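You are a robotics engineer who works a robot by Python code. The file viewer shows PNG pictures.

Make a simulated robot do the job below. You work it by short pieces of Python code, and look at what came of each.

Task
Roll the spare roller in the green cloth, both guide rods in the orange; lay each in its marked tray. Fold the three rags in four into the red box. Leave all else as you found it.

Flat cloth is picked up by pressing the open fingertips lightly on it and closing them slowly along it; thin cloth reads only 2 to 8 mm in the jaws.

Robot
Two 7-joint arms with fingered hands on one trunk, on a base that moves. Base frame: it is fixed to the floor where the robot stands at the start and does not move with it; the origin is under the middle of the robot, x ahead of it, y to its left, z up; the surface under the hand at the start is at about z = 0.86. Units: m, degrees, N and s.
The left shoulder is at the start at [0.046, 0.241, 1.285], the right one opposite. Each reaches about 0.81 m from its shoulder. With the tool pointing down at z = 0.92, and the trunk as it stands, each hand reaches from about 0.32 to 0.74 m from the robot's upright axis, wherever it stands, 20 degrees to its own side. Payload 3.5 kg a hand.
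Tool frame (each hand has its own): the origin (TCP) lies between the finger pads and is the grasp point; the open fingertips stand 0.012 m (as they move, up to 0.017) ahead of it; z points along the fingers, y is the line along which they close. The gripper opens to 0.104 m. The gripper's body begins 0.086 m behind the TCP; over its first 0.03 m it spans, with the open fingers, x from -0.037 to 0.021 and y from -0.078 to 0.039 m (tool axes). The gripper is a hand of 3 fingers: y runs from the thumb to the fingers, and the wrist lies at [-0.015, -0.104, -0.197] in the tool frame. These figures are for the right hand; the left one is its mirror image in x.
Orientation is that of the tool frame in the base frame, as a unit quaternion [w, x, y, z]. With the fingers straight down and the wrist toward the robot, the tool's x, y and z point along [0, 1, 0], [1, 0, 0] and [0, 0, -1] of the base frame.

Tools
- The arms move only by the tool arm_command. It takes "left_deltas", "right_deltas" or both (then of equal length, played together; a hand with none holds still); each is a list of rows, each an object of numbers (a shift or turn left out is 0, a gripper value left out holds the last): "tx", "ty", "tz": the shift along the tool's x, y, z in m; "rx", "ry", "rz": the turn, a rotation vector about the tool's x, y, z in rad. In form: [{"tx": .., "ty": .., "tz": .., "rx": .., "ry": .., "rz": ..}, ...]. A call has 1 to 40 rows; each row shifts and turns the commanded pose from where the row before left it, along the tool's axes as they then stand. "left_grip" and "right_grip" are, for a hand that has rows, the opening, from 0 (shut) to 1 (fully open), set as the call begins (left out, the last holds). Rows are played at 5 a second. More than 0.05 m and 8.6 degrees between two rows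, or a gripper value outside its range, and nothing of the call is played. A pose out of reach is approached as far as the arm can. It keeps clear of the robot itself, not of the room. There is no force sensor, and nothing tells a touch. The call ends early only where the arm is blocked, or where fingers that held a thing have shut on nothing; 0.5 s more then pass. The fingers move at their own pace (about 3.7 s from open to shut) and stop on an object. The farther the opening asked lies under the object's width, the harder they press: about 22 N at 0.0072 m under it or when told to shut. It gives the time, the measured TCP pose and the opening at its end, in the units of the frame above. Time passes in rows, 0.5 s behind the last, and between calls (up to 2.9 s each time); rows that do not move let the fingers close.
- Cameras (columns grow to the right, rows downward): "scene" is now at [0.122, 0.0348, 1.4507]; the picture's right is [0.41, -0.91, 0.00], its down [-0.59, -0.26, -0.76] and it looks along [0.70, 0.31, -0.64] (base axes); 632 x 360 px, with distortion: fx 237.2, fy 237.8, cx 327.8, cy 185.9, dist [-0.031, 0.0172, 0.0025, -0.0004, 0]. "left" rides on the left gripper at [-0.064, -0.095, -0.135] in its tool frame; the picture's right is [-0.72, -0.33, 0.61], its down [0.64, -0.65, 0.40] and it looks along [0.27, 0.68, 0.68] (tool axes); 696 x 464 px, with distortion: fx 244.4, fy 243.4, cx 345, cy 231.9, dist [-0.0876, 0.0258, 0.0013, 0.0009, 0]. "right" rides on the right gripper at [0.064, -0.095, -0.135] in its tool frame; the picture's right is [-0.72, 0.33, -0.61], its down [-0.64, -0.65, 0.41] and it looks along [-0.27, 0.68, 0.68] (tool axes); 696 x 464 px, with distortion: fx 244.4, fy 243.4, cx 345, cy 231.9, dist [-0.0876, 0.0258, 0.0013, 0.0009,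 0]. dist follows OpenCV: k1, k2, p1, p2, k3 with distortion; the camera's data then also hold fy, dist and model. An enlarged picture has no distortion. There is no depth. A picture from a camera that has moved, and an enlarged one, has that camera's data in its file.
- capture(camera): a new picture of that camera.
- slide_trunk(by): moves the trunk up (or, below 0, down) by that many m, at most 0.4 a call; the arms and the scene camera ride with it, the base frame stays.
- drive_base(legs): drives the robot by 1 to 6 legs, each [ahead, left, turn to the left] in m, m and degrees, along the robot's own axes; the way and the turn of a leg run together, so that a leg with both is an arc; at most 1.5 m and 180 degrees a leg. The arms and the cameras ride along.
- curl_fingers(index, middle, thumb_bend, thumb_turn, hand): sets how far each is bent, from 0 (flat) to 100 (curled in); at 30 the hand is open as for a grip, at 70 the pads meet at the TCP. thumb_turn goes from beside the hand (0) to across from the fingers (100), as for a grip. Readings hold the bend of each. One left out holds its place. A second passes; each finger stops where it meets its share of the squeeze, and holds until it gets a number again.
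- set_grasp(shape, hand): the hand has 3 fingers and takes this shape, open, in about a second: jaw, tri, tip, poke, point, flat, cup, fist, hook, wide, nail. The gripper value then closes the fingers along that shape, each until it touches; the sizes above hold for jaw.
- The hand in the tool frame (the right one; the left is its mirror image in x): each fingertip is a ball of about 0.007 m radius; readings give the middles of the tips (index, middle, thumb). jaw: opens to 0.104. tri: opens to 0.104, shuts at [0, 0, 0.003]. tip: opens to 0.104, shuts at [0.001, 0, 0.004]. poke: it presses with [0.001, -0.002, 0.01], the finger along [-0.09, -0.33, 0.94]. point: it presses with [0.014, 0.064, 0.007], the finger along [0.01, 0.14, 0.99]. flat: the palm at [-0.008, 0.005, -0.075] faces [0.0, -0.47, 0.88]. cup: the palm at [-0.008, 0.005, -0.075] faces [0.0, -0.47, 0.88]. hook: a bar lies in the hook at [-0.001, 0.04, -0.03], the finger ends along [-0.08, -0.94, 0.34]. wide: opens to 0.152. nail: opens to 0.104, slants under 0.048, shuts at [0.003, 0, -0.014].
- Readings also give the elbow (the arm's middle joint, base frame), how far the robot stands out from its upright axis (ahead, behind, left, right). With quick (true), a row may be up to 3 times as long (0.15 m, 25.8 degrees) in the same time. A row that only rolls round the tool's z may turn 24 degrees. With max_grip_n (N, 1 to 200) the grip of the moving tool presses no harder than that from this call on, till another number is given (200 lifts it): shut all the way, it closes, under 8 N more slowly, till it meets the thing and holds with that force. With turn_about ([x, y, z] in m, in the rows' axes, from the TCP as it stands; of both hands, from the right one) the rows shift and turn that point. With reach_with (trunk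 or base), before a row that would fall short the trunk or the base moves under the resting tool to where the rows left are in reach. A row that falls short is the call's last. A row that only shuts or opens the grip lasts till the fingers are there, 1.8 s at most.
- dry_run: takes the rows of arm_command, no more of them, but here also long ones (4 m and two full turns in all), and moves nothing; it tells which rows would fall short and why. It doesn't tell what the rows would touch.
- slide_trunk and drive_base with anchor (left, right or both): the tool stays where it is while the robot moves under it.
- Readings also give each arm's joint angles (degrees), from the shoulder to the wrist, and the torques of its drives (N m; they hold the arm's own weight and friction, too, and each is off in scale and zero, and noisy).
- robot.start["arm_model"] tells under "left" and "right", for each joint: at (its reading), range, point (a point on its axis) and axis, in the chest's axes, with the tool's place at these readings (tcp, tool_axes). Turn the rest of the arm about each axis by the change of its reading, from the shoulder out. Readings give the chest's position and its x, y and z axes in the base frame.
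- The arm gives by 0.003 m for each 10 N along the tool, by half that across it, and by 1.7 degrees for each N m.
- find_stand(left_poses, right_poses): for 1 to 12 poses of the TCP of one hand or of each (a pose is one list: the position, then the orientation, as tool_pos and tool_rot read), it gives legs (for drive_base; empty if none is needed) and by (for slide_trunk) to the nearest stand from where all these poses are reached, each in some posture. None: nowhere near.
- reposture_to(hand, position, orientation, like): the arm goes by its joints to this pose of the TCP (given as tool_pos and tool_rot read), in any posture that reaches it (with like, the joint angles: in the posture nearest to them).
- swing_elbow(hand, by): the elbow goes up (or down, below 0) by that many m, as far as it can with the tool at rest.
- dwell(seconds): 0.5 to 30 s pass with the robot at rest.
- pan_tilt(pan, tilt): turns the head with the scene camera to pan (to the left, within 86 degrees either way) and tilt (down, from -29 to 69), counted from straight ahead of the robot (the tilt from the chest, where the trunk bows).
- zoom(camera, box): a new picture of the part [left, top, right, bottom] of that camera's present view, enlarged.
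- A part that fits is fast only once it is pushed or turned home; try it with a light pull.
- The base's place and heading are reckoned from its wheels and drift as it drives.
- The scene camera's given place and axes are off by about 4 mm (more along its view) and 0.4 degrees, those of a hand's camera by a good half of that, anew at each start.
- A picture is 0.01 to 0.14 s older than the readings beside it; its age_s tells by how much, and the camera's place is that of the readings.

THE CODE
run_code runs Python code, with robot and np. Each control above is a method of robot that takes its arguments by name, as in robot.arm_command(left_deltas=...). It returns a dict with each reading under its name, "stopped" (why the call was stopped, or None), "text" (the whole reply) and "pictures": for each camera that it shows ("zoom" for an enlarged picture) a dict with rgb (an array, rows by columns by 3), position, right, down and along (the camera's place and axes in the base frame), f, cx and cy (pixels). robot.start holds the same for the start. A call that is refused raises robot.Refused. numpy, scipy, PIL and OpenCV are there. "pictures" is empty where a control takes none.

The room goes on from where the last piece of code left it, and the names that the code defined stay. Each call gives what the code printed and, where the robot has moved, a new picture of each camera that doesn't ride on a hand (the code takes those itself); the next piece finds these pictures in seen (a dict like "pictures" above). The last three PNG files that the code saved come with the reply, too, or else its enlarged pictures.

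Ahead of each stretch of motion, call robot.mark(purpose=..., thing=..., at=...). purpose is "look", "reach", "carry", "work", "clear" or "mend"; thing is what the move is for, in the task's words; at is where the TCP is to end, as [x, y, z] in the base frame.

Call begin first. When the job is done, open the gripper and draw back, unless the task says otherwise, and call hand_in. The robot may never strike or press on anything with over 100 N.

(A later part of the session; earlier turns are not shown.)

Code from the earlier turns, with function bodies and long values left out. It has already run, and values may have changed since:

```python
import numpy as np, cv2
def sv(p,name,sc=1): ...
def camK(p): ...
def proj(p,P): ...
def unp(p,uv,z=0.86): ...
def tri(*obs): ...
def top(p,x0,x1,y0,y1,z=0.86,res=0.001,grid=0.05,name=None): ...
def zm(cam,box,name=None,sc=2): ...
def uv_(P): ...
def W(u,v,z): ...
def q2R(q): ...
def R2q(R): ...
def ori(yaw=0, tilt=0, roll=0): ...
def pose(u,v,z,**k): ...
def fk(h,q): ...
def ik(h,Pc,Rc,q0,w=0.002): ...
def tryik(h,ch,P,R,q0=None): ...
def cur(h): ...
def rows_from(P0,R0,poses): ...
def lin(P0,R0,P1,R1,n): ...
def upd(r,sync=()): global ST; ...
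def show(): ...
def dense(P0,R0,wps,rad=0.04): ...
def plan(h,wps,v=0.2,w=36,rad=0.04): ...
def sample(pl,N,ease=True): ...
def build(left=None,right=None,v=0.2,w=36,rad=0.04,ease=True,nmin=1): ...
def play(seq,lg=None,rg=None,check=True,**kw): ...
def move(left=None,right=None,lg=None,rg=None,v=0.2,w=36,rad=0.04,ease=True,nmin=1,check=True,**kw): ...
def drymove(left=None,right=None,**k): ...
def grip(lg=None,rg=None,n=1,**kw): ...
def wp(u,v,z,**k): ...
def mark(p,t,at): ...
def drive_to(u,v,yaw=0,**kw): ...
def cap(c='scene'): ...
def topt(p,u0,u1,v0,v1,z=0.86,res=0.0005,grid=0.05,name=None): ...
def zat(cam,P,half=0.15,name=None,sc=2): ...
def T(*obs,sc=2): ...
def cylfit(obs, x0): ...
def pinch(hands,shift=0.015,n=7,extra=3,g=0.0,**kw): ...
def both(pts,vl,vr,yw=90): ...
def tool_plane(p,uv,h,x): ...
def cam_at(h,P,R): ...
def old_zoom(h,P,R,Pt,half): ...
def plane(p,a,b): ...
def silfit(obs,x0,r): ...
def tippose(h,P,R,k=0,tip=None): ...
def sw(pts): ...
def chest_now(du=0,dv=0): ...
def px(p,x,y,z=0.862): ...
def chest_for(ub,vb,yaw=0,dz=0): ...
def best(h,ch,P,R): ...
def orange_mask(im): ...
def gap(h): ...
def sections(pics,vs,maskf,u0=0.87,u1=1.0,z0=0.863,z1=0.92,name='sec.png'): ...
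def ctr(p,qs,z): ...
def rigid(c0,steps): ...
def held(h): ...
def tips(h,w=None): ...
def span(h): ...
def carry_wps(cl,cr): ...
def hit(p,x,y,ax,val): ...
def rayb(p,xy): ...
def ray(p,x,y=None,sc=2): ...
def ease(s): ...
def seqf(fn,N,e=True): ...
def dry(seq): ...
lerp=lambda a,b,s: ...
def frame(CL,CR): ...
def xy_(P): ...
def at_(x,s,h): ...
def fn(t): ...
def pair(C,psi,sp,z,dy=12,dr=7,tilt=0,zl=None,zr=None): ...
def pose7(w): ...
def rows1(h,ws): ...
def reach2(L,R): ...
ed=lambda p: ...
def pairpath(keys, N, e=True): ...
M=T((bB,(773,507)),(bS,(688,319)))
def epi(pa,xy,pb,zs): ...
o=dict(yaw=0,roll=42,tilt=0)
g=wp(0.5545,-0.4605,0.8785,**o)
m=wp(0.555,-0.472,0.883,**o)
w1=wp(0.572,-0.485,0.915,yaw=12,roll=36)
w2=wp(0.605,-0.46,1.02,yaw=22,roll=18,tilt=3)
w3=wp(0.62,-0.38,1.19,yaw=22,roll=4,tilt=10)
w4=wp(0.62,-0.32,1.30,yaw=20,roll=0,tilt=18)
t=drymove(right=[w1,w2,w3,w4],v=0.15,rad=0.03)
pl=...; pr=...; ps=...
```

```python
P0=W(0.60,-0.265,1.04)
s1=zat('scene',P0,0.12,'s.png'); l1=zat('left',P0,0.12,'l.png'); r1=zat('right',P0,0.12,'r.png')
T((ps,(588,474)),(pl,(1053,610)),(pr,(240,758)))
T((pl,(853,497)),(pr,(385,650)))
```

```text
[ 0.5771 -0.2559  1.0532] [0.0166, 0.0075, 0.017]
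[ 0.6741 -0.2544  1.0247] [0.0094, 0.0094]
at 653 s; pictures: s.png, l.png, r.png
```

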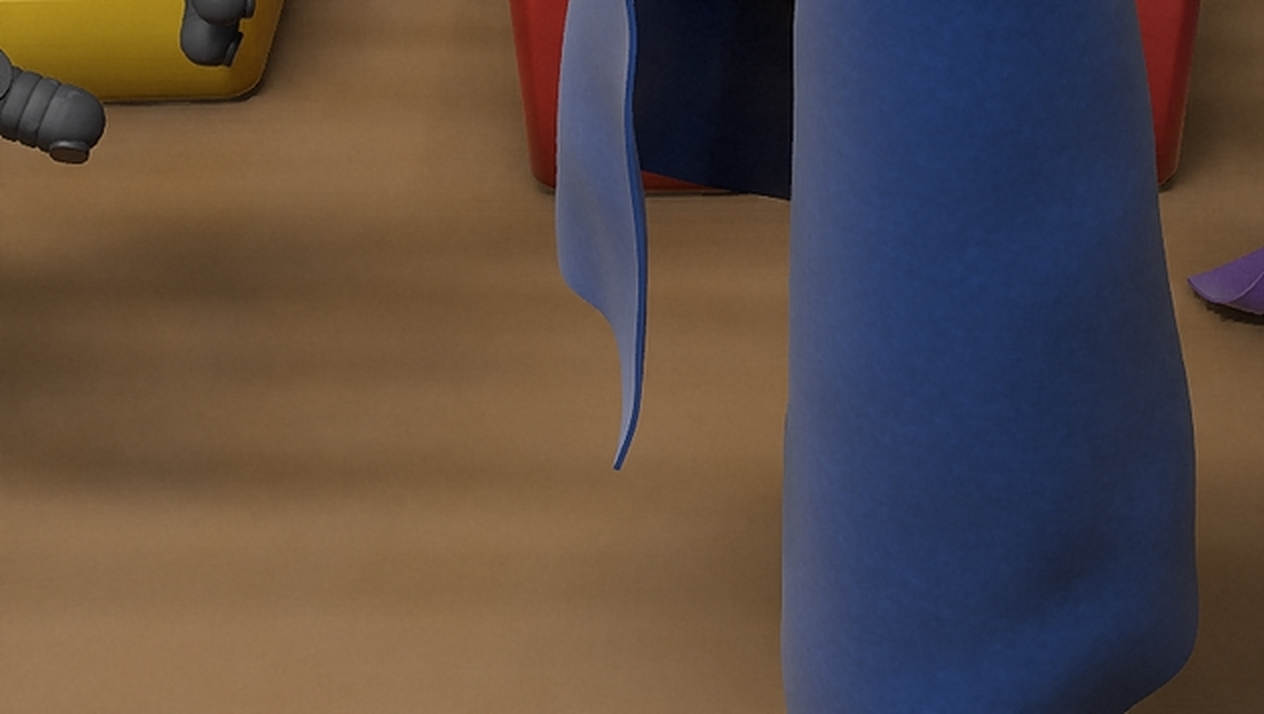

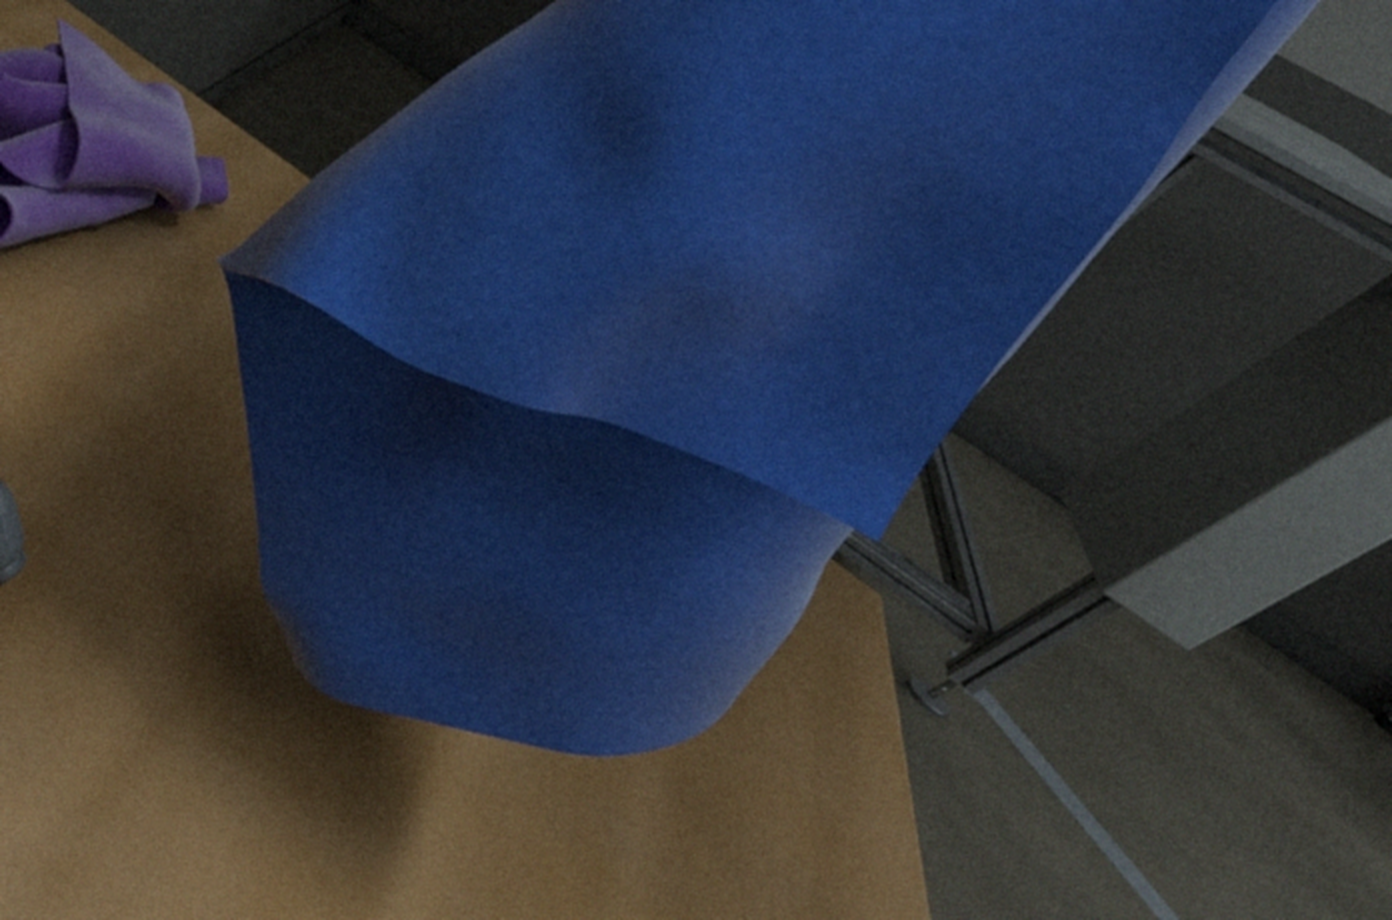

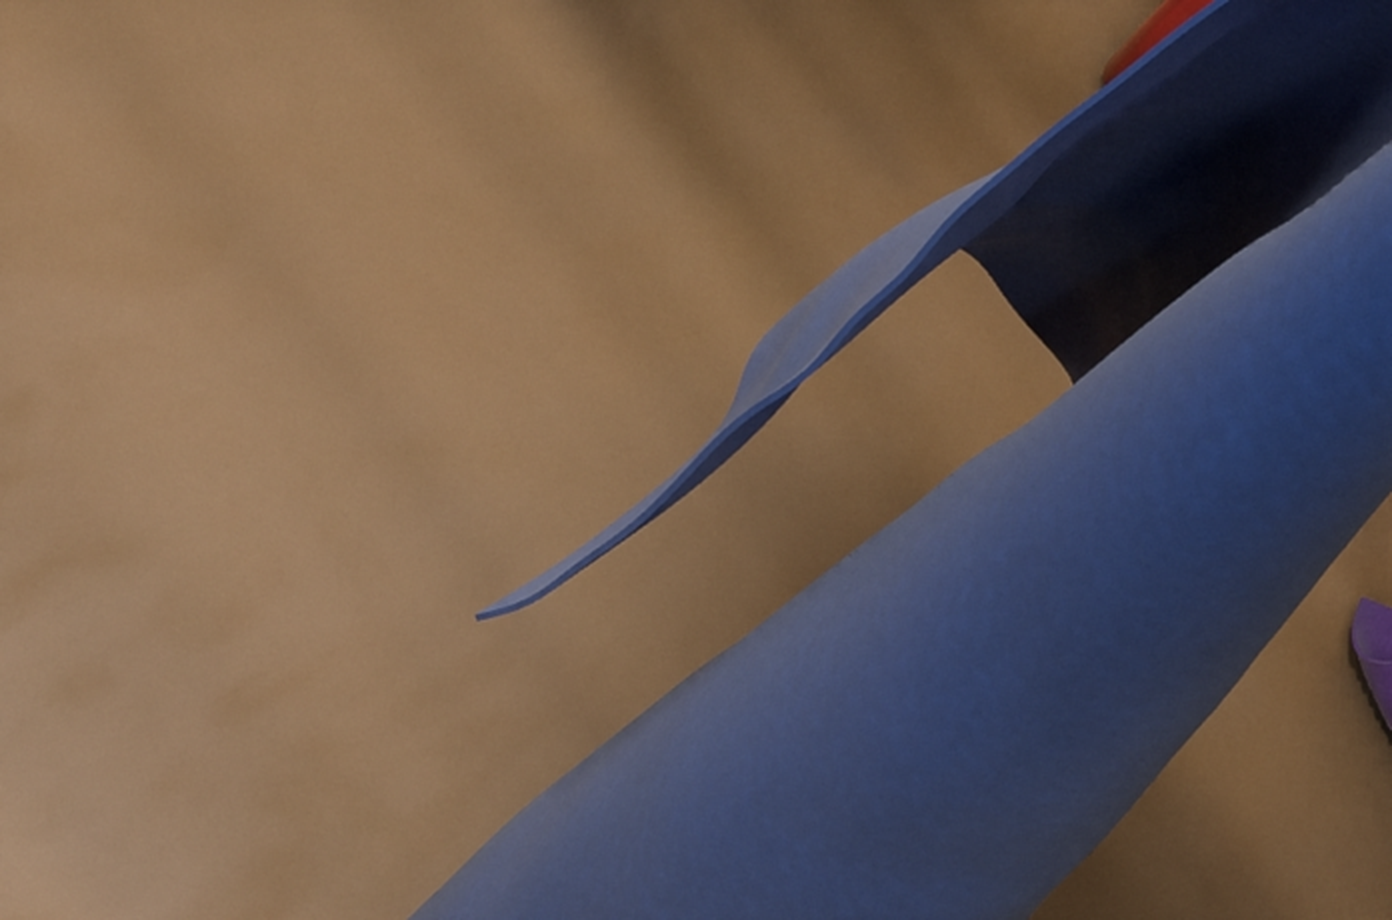

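```python
c1=T((s1,(617,470)),(l1,(879,540)),(r1,(477,618)))
T((l1,(222,263)),(r1,(960,250)))
T((l1,(560,412)),(s1,(565,285)))
print('edge up'); T((l1,(1000,365)),(s1,(646,260)))
def reach1(h,ws):
    t=robot.dry_run(**{h+'_deltas':rows1(h,ws)})['text']; return t.split('\n')[0][:150] if 'short' in t else 'ok'
for u,v,z,yw,tl in ((0.68,-0.27,1.29,-20,15),(0.68,-0.27,1.29,-35,15),(0.68,-0.30,1.29,-45,15),(0.70,-0.33,1.29,-60,10),(0.68,-0.33,1.27,-45,10)):
    print('R',u,v,z,yw,tl,reach1('right',[wp(u,v,z,yaw=yw,tilt=tl)]))
for u,v,z,yw,rl in ((0.65,-0.21,1.04,30,-70),(0.65,-0.21,1.04,45,-70),(0.65,-0.21,1.04,60,-70),(0.66,-0.25,1.04,20,-70),(0.66,-0.25,1.04,40,-60)):
    print('L',u,v,z,yw,rl,reach1('left',[wp(u,v+0.03,z,yaw=yw/2,roll=rl),wp(u,v,z,yaw=yw,roll=rl)]))
```

```text
[ 0.566  -0.266   1.0491] [0.0015, 0.0029, 0.0034]
[ 0.6783 -0.2542  1.0147] [0.0071, 0.0071]
[ 0.6203 -0.249   1.0395] [0.0007, 0.0007]
edge up
[ 0.5797 -0.27    1.0861] [0.0017, 0.0017]
R 0.68 -0.27 1.29 -20 15 ok
R 0.68 -0.27 1.29 -35 15 ok
R 0.68 -0.3 1.29 -45 15 ok
R 0.7 -0.33 1.29 -60 10 ok
R 0.68 -0.33 1.27 -45 10 ok
L 0.65 -0.21 1.04 30 -70 ok
L 0.65 -0.21 1.04 45 -70 left hand would fall short: row 2 (row 2: joint 4 at its end (1 is at the shoulder); short by 0.02 m and 15.0 degrees; the last pose is in reach with 
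L 0.65 -0.21 1.04 60 -70 left hand would fall short: row 2 (row 2: joint 4 at its end (1 is at the shoulder); short by 0.03 m and 30.0 degrees; another posture of the arm reac
L 0.66 -0.25 1.04 20 -70 ok
L 0.66 -0.25 1.04 40 -60 ok
at 653 s; pictures: scene
```

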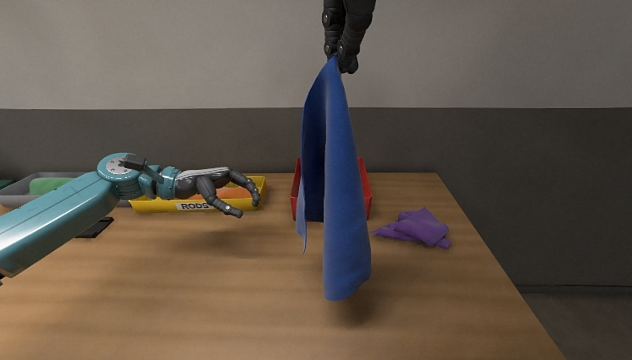

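```python
Rh=wp(0.66,-0.33,1.29,yaw=-50,tilt=12); Lh=wp(0.66,-0.175,1.06,yaw=20,roll=-70)
print(drymove(left=[Lh],right=[Rh],w=28))
mark('reach','blue rag',Lh)
move(left=[Lh],right=[Rh],w=28,lg=0.3)
show()
ps=cap('scene'); sv(ps,'s.png',2)
```

```text
every row is in reach
left fingertips at the last pose, as now bent (base frame): [[0.648, -0.277, 1.064], [0.646, -0.272, 1.048], [0.602, -0.283, 1.059]]
right fingertips at the last pose, as now bent (base frame): [[0.61, -0.428, 1.287], [0.591, -0.433, 1.287], [0.601, -0.429, 1.29]]
left uvz [ 0.6604 -0.1749  1.0611] cmd-meas [-0.0004 -0.0001 -0.0011] dang 0.2 open 0.0317 jaw q [57, 68, -57, 138, 20, -40, 136] elb [0.35 0.21 1.09]
right uvz [ 0.6597 -0.3295  1.2906] cmd-meas [ 0.0003 -0.0005 -0.0006] dang 0.2 open 0.0 jaw q [152, -9, -106, 60, 98, -115, 101] elb [ 0.43 -0.47  1.4 ]
base [ 0.1729 -0.3012] -8.3 chest z 1.1697 t 656.6
at 657 s; pictures: scene, s.png
```

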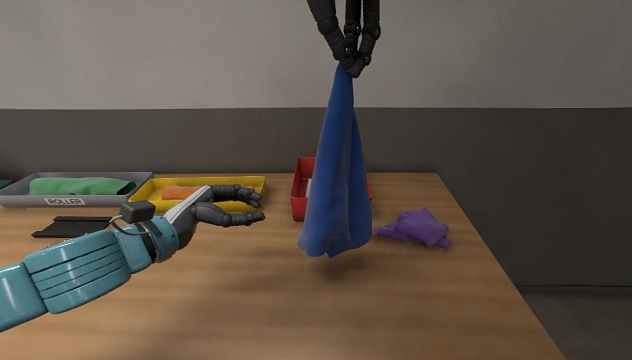

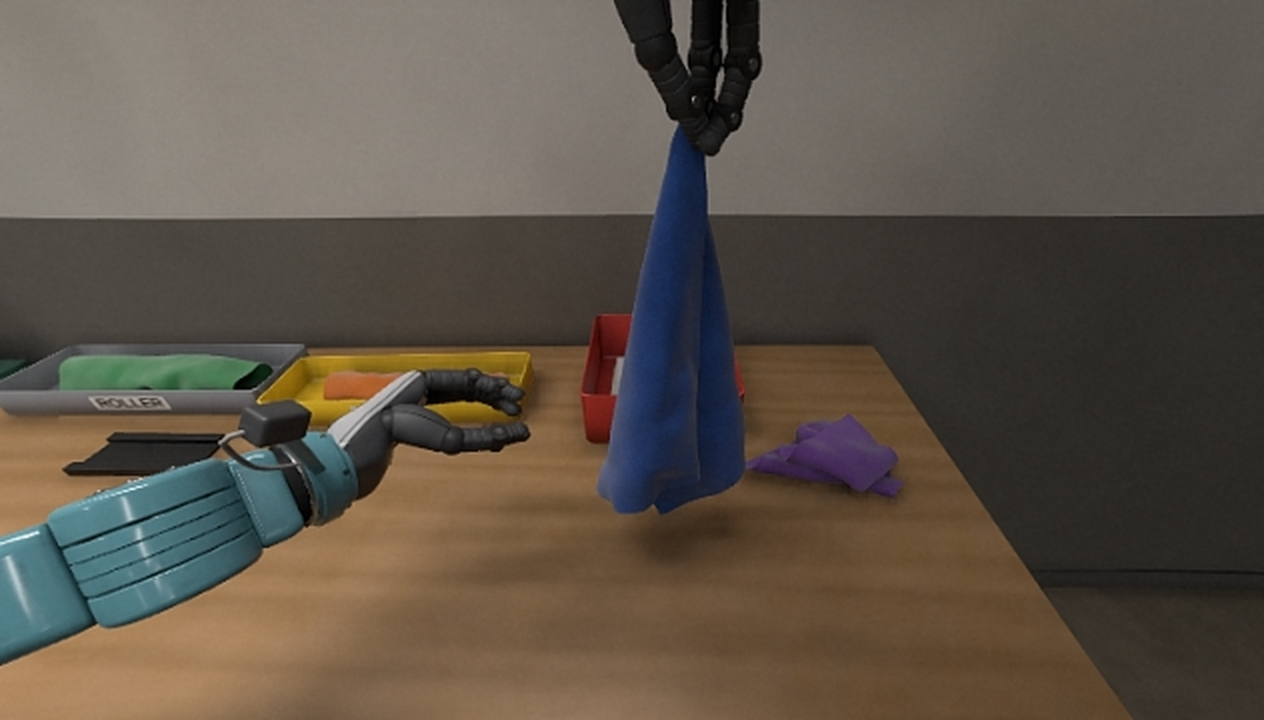

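```python
P0=W(0.69,-0.26,1.04)
s1=zat('scene',P0,0.12,'s.png'); l1=zat('left',P0,0.10,'l.png'); r1=zat('right',P0,0.12,'r.png')
```

```text
at 661 s; pictures: s.png, l.png, r.png
```

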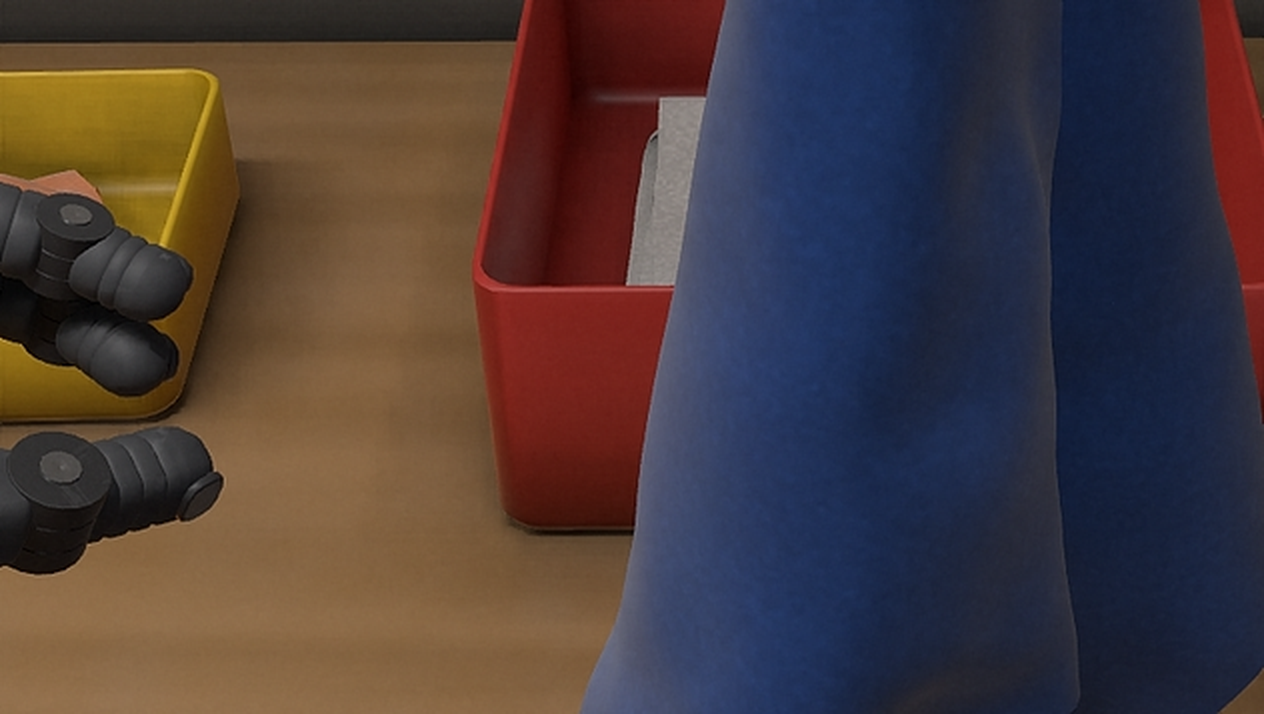

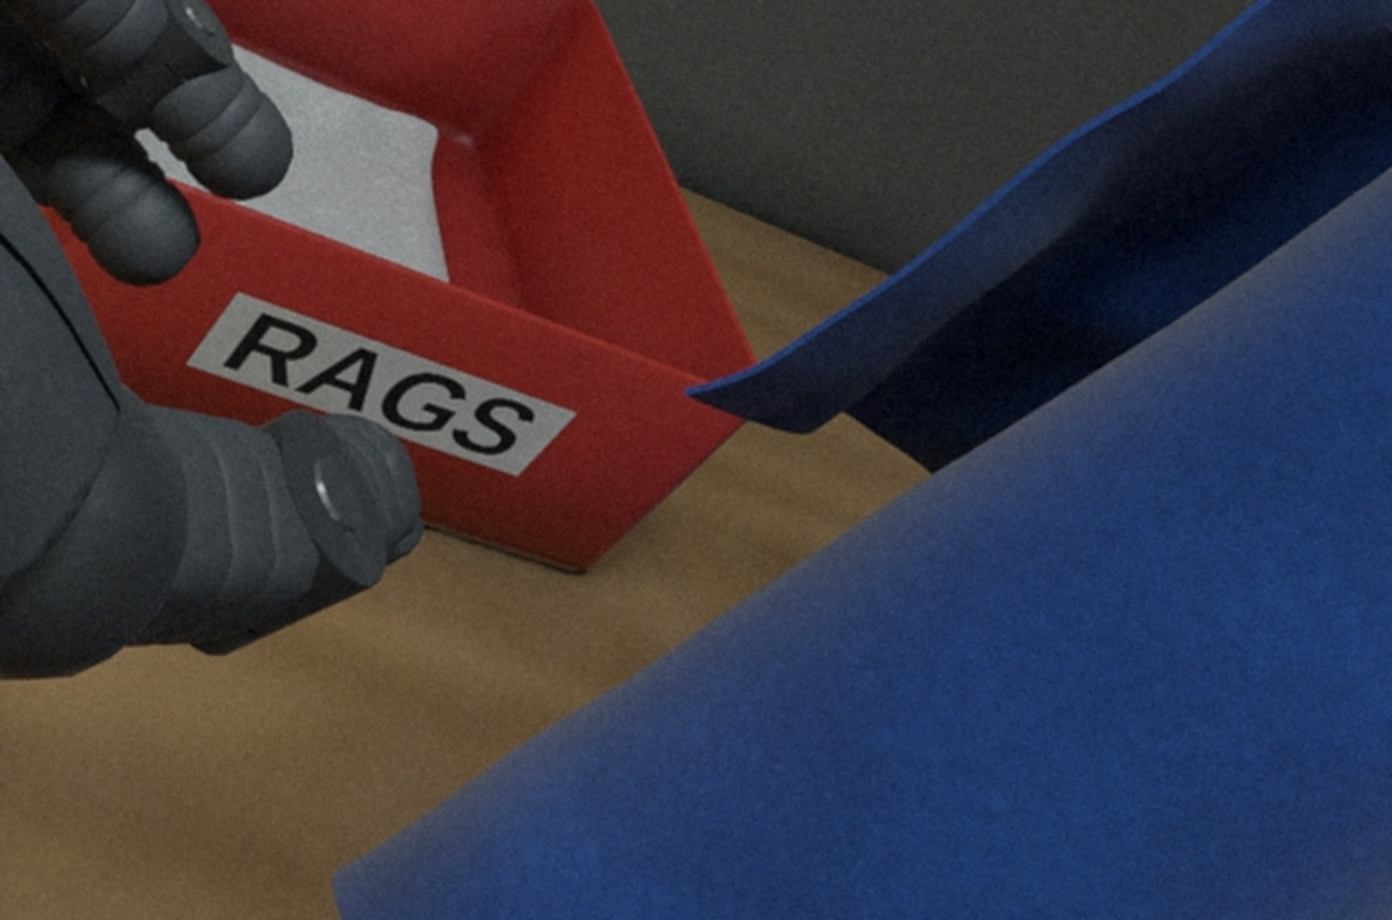

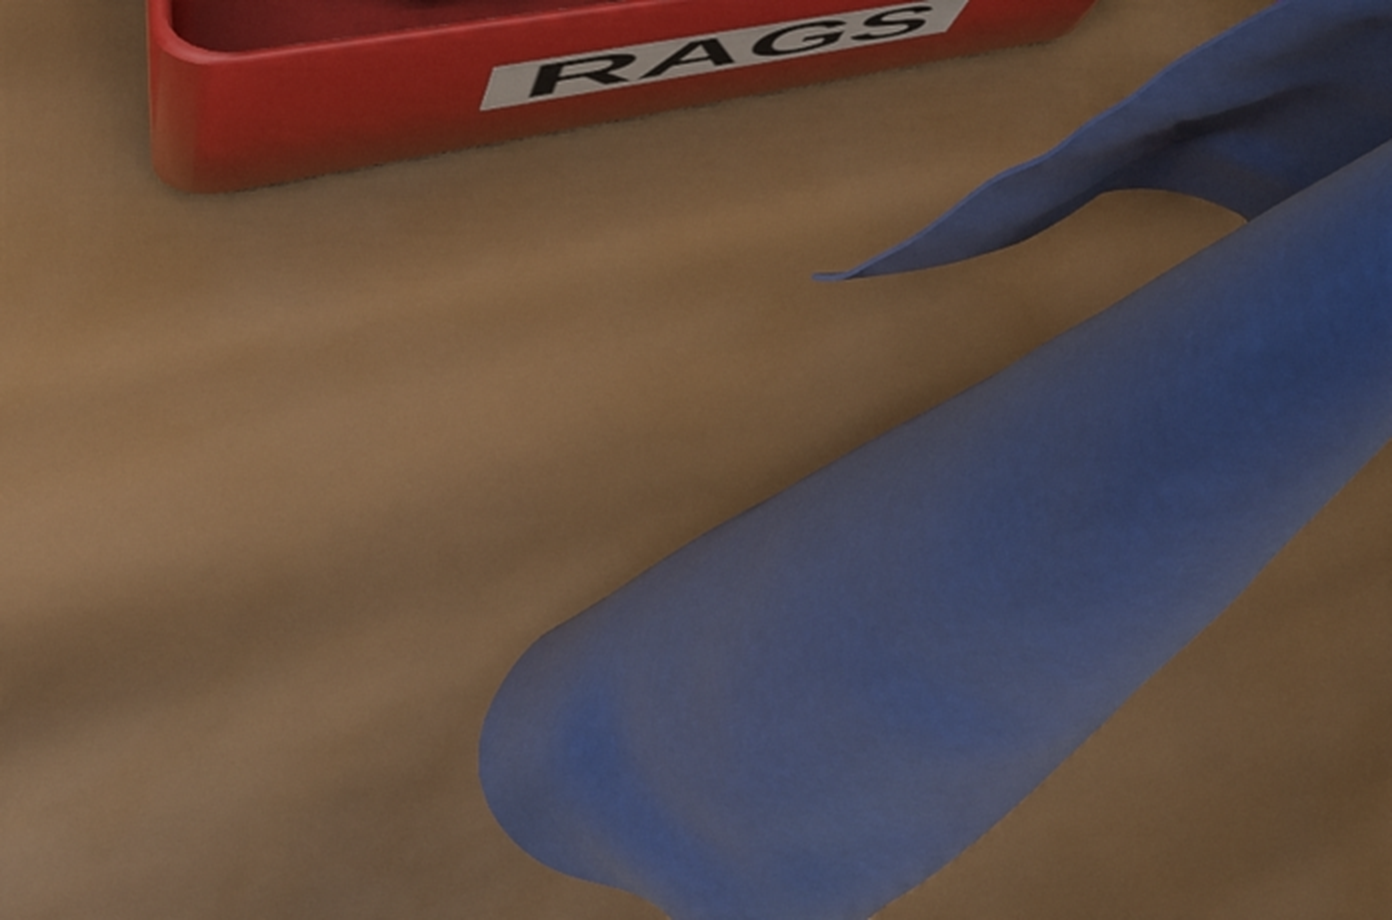

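```python
c1=T((l1,(688,393)),(r1,(813,277)))
T((l1,(810,432)),(r1,(1020,243)))
T((l1,(1065,140)),(r1,(1000,175)))
T((l1,(1180,70)),(r1,(1050,152)))
T((l1,(845,412)),(r1,(1110,192)))
print('bulge',[hit(r1,*q,2,1.04).round(3) for q in ((700,537),(800,475),(900,425),(1000,372))])
print('bulge l',[hit(l1,*q,2,1.04).round(3) for q in ((700,630),(800,565),(900,495))])
l2=zat('left',P0,0.10,'l.png'); print(uv_(l1['position']),uv_(r1['position']))
```

```text
[ 0.7227 -0.2857  1.0256] [0.0001, 0.0001]
[ 0.7218 -0.3209  1.0252] [0.0061, 0.0061]
[ 0.715  -0.2975  1.1021] [0.0013, 0.0013]
[ 0.712  -0.2999  1.1206] [0.0014, 0.0014]
[ 0.7311 -0.3398  1.0245] [0.0104, 0.0104]
bulge [array([ 0.677, -0.259,  1.04 ]), array([ 0.682, -0.275,  1.04 ]), array([ 0.684, -0.292,  1.04 ]), array([ 0.688, -0.311,  1.04 ])]
bulge l [array([ 0.656, -0.252,  1.04 ]), array([ 0.674, -0.278,  1.04 ]), array([ 0.698, -0.31 ,  1.04 ])]
[ 0.5359 -0.1078  1.1661] [ 0.6312 -0.1962  1.4042]
at 664 s; pictures: l.png
```

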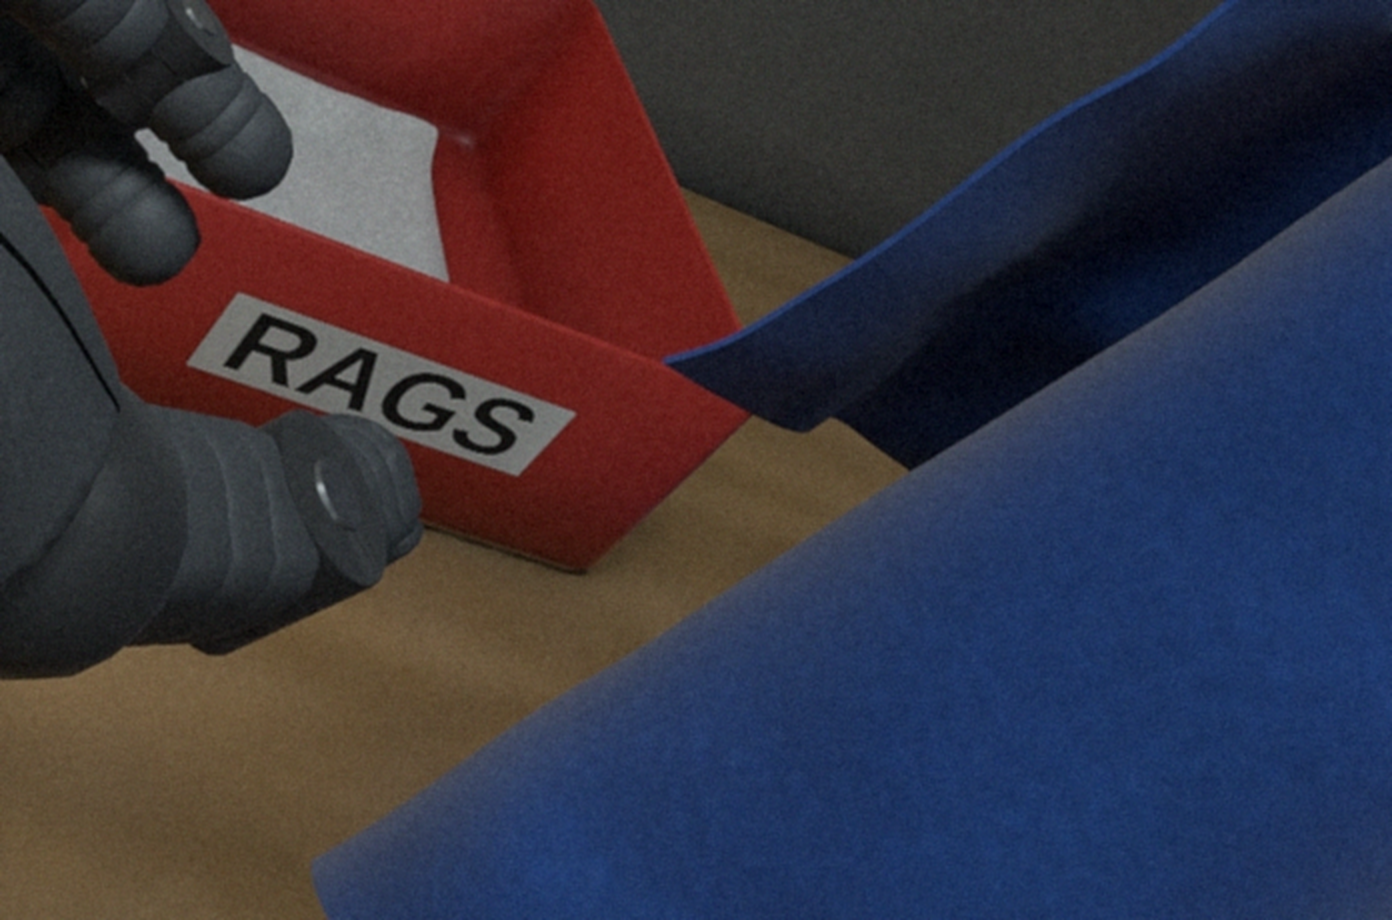

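```python
o=dict(yaw=0,roll=-72,tilt=0)
g=wp(0.722,-0.298,1.040,**o); pre=wp(0.724,-0.262,1.046,**o); mid=wp(0.712,-0.215,1.055,yaw=5,roll=-71)
print(drymove(left=[mid,pre,g]))
mark('reach','blue rag',g)
move(left=[mid,pre],lg=0.26,v=0.12)
l2=zat('left',W(0.722,-0.285,1.04),0.06,'l.png'); r2=zat('right',W(0.722,-0.285,1.04),0.08,'r.png')
print(tips('left').round(4))
```

```text
every row is in reach
left fingertips at the last pose, as now bent (base frame): [[0.688, -0.416, 1.045], [0.688, -0.411, 1.029], [0.642, -0.406, 1.039]]
[[ 0.7444 -0.2684  1.0519]
 [ 0.7441 -0.262   1.0351]
 [ 0.702  -0.2639  1.0453]]
at 667 s; pictures: scene, l.png, r.png
```

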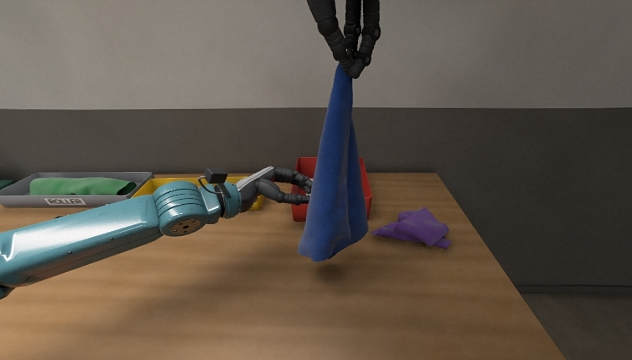

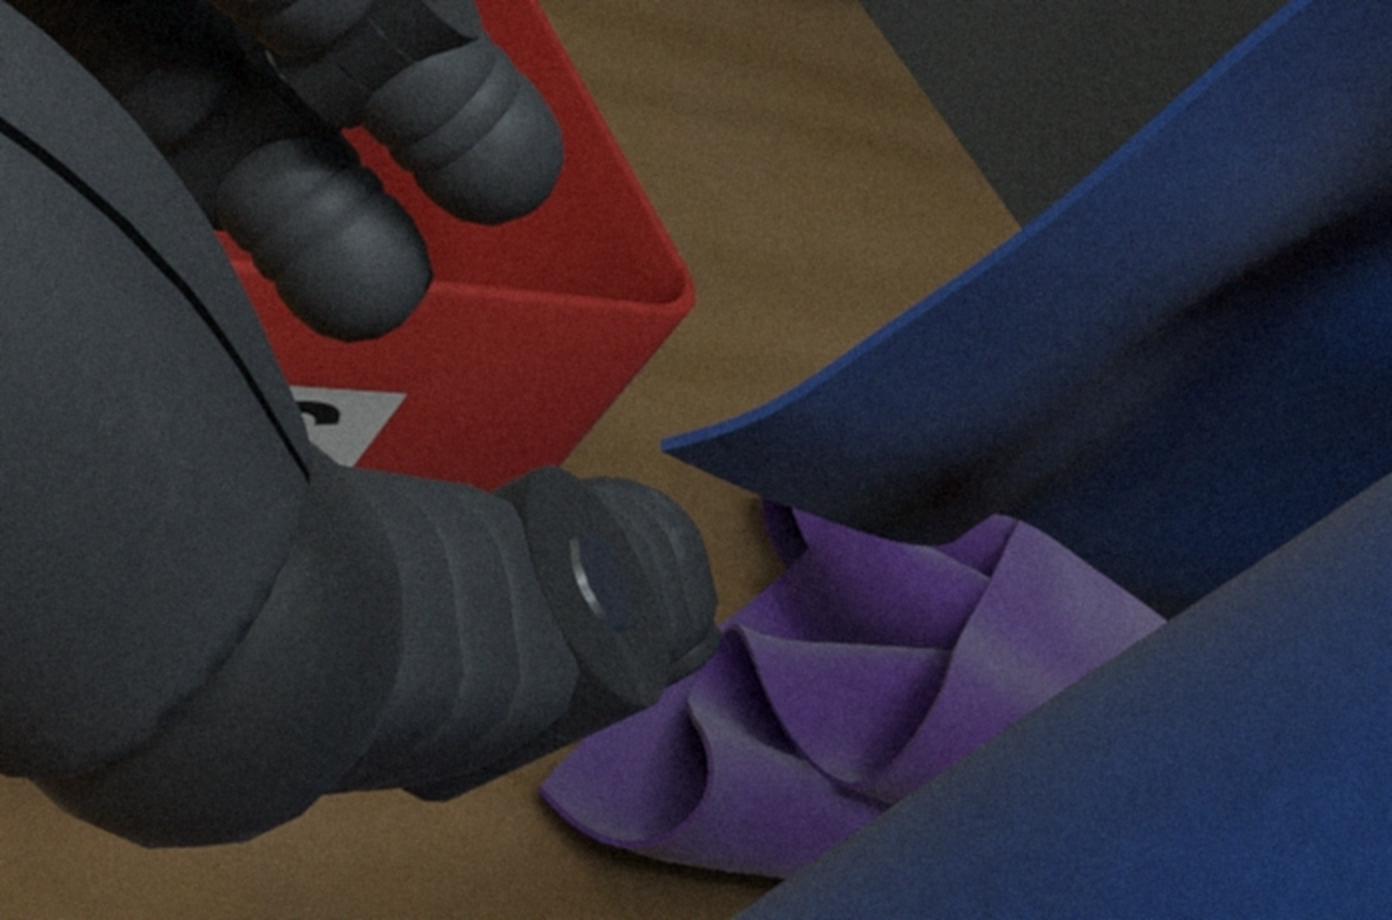

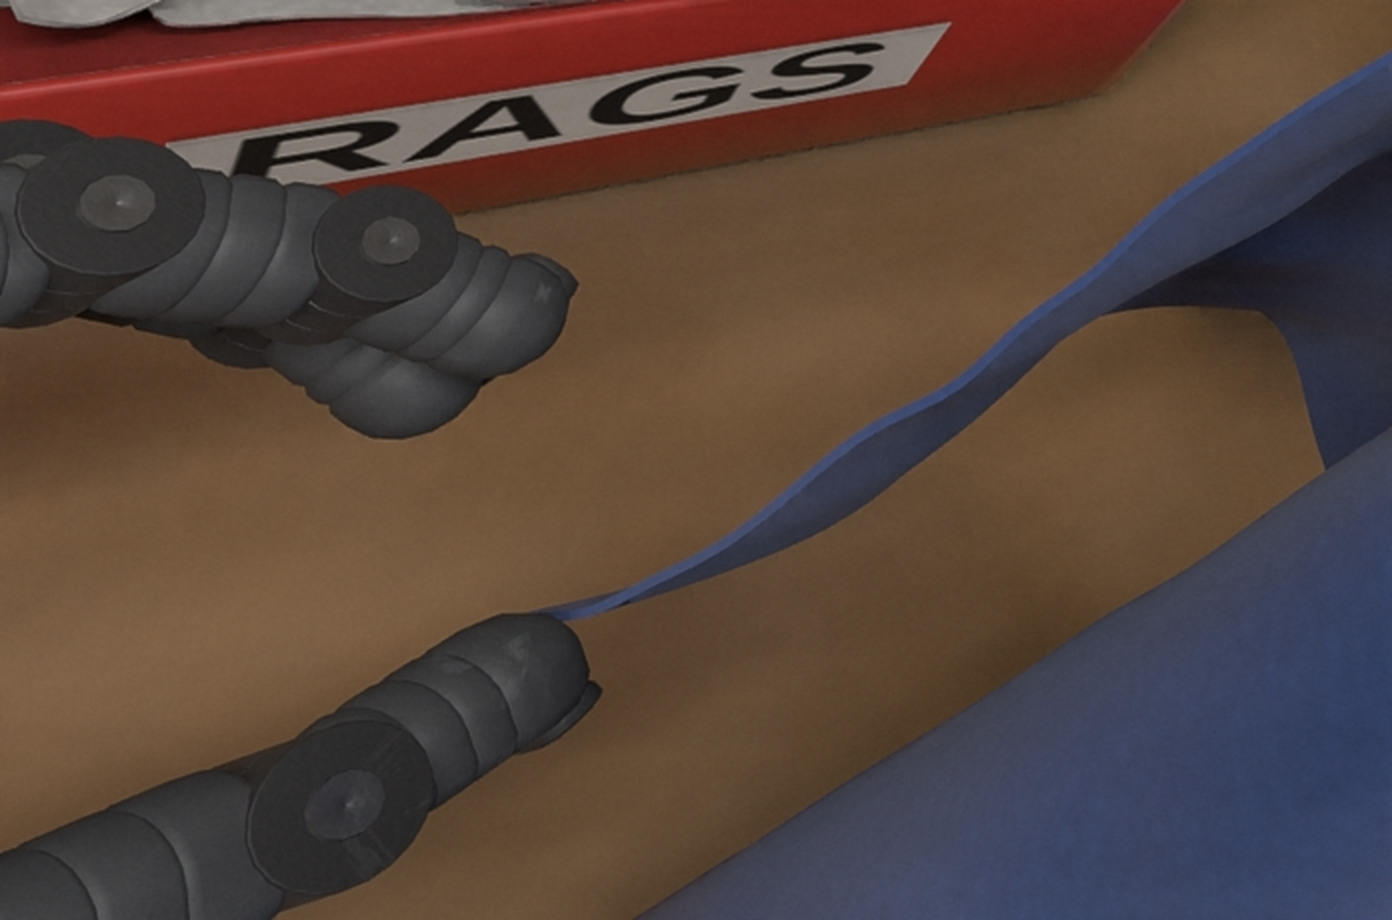

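```python
T((l2,(663,445)),(r2,(535,612)))
print(hit(l2,663,445,2,1.028))
ims=[]
for i in range(4):
    a=zat('left',W(0.722,-0.285,1.04),0.06); b=zat('right',W(0.722,-0.285,1.04),0.08); ims.append((a,b))
print([x[0]['age_s'] for x in ims])
sv(np.vstack([np.hstack([a['rgb'],b['rgb']]) for a,b in ims[::3]]),'m.png')
```

```text
[ 0.7068 -0.2619  1.0567] [0.0013, 0.0013]
[ 0.73243978 -0.29549901  1.028     ]
[0.034, 0.034, 0.034, 0.034]
at 667 s; pictures: m.png
```

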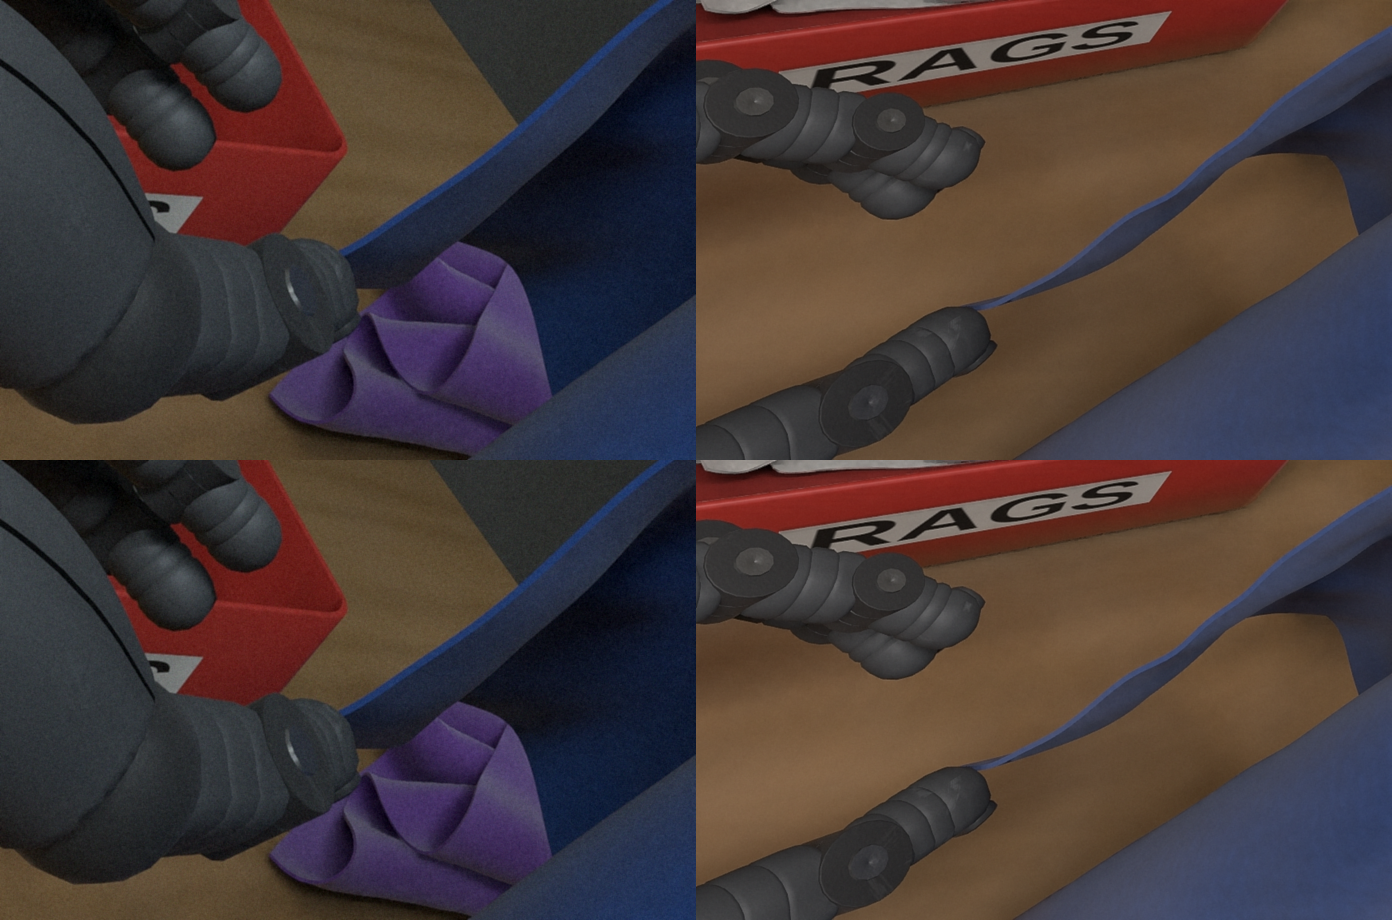

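```python
upd(robot.dwell(seconds=8))
ims=[]
for i in range(4):
    upd(robot.dwell(seconds=0.5+0.1*i))
    a=zat('left',W(0.722,-0.285,1.04),0.06); b=zat('right',W(0.722,-0.285,1.04),0.08); ims.append((a,b))
sv(np.vstack([np.hstack([a['rgb'],b['rgb']]) for a,b in ims[:2]]),'m.png')
sv(np.vstack([np.hstack([a['rgb'],b['rgb']]) for a,b in ims[2:]]),'m2.png')
```

```text
at 679 s; pictures: scene, m.png, m2.png
```

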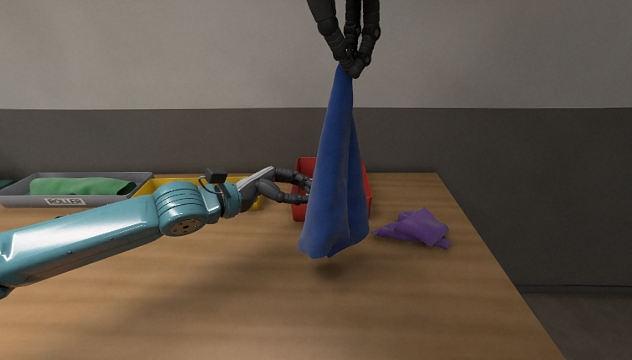

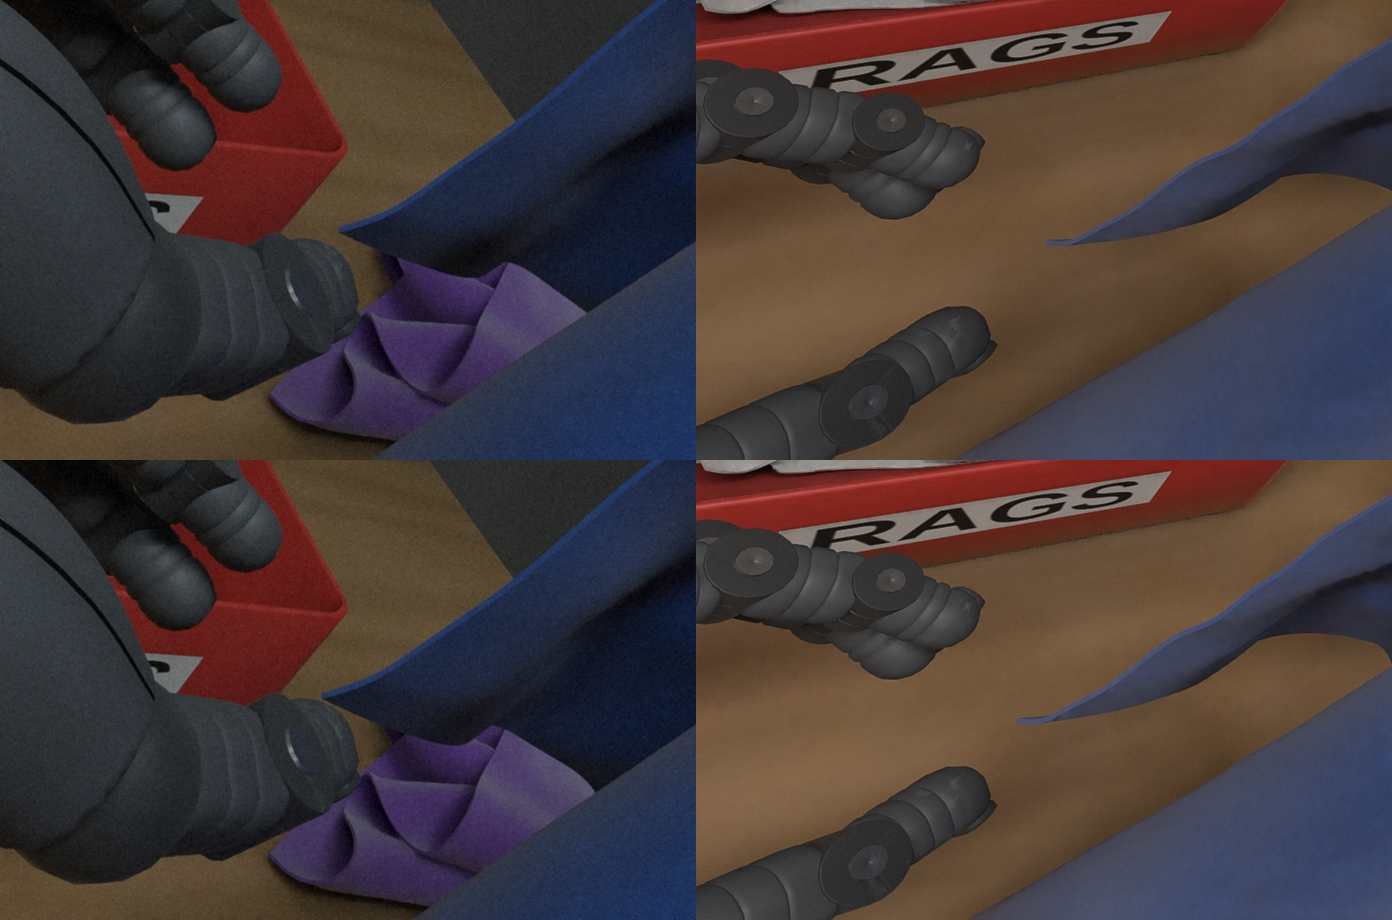

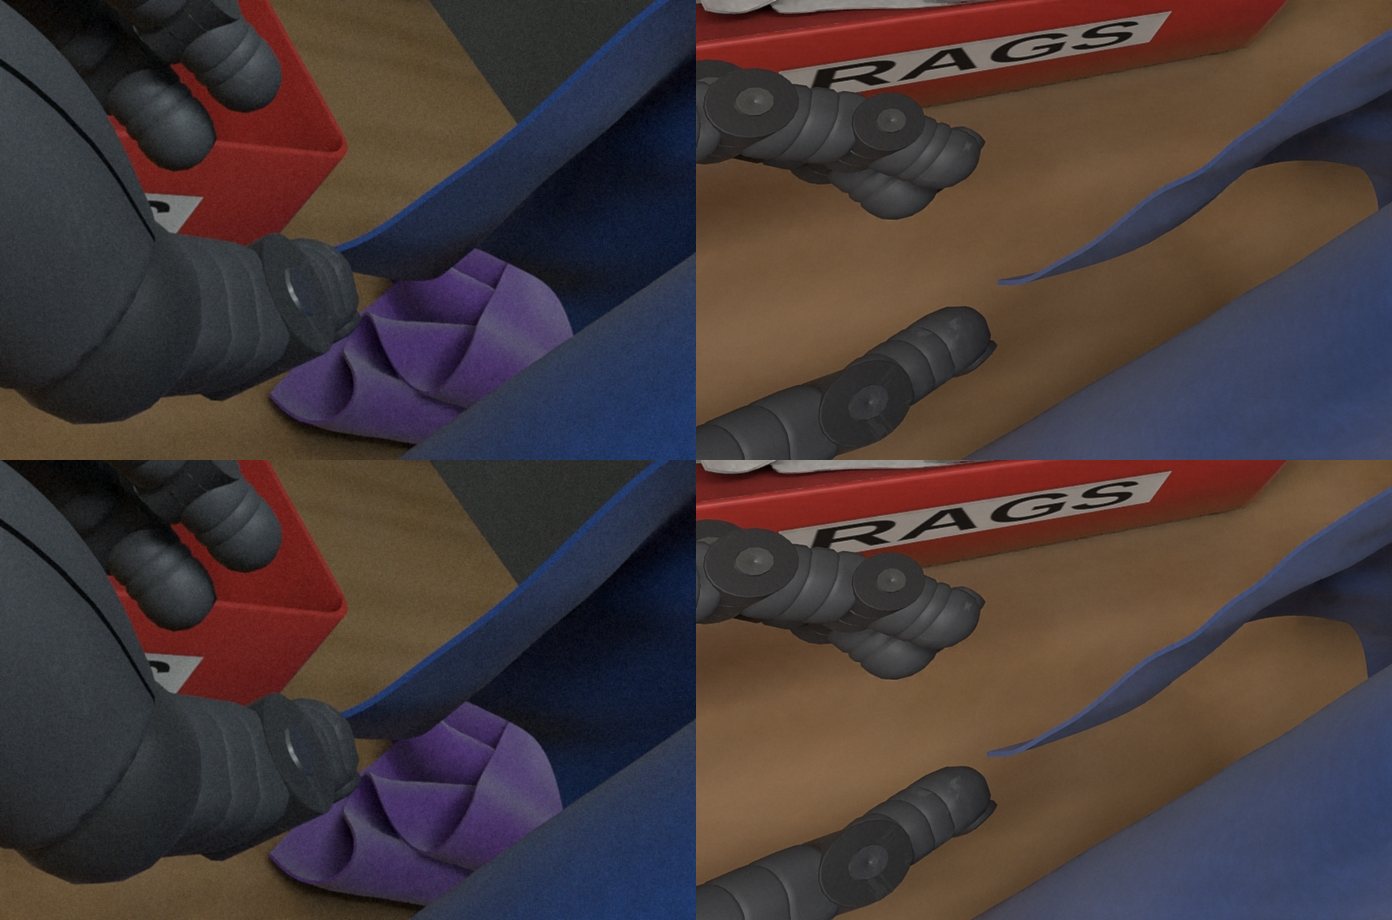

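```python
a=T((ims[0][0],(340,230)),(ims[0][1],(350,243)),sc=1); b=T((ims[1][0],(324,236)),(ims[1][1],(322,261)),sc=1)
zt=(a[2]+b[2])/2
print(hit(ims[3][1],292*2,293*2,2,zt+0.002))
g=wp(0.7195,-0.2955,zt+0.015,**o)
move(left=[g],v=0.06)
l2=zat('left',W(0.72,-0.29,1.04),0.05,'l0.png')
grip(lg=0.0,n=6)
print(held('left'))
l3=zat('left',W(0.72,-0.29,1.04),0.05,'l.png'); r3=zat('right',W(0.72,-0.29,1.04),0.08,'r.png')
```

```text
[ 0.7197 -0.2828  1.0401] [0.001, 0.001]
[ 0.7168 -0.2763  1.0417] [0.0011, 0.0011]
[ 0.70993223 -0.27003032  1.04292918]
(0.0107, 0.0091, 0.0093)
at 685 s; pictures: scene, l0.png, l.png, r.png
```

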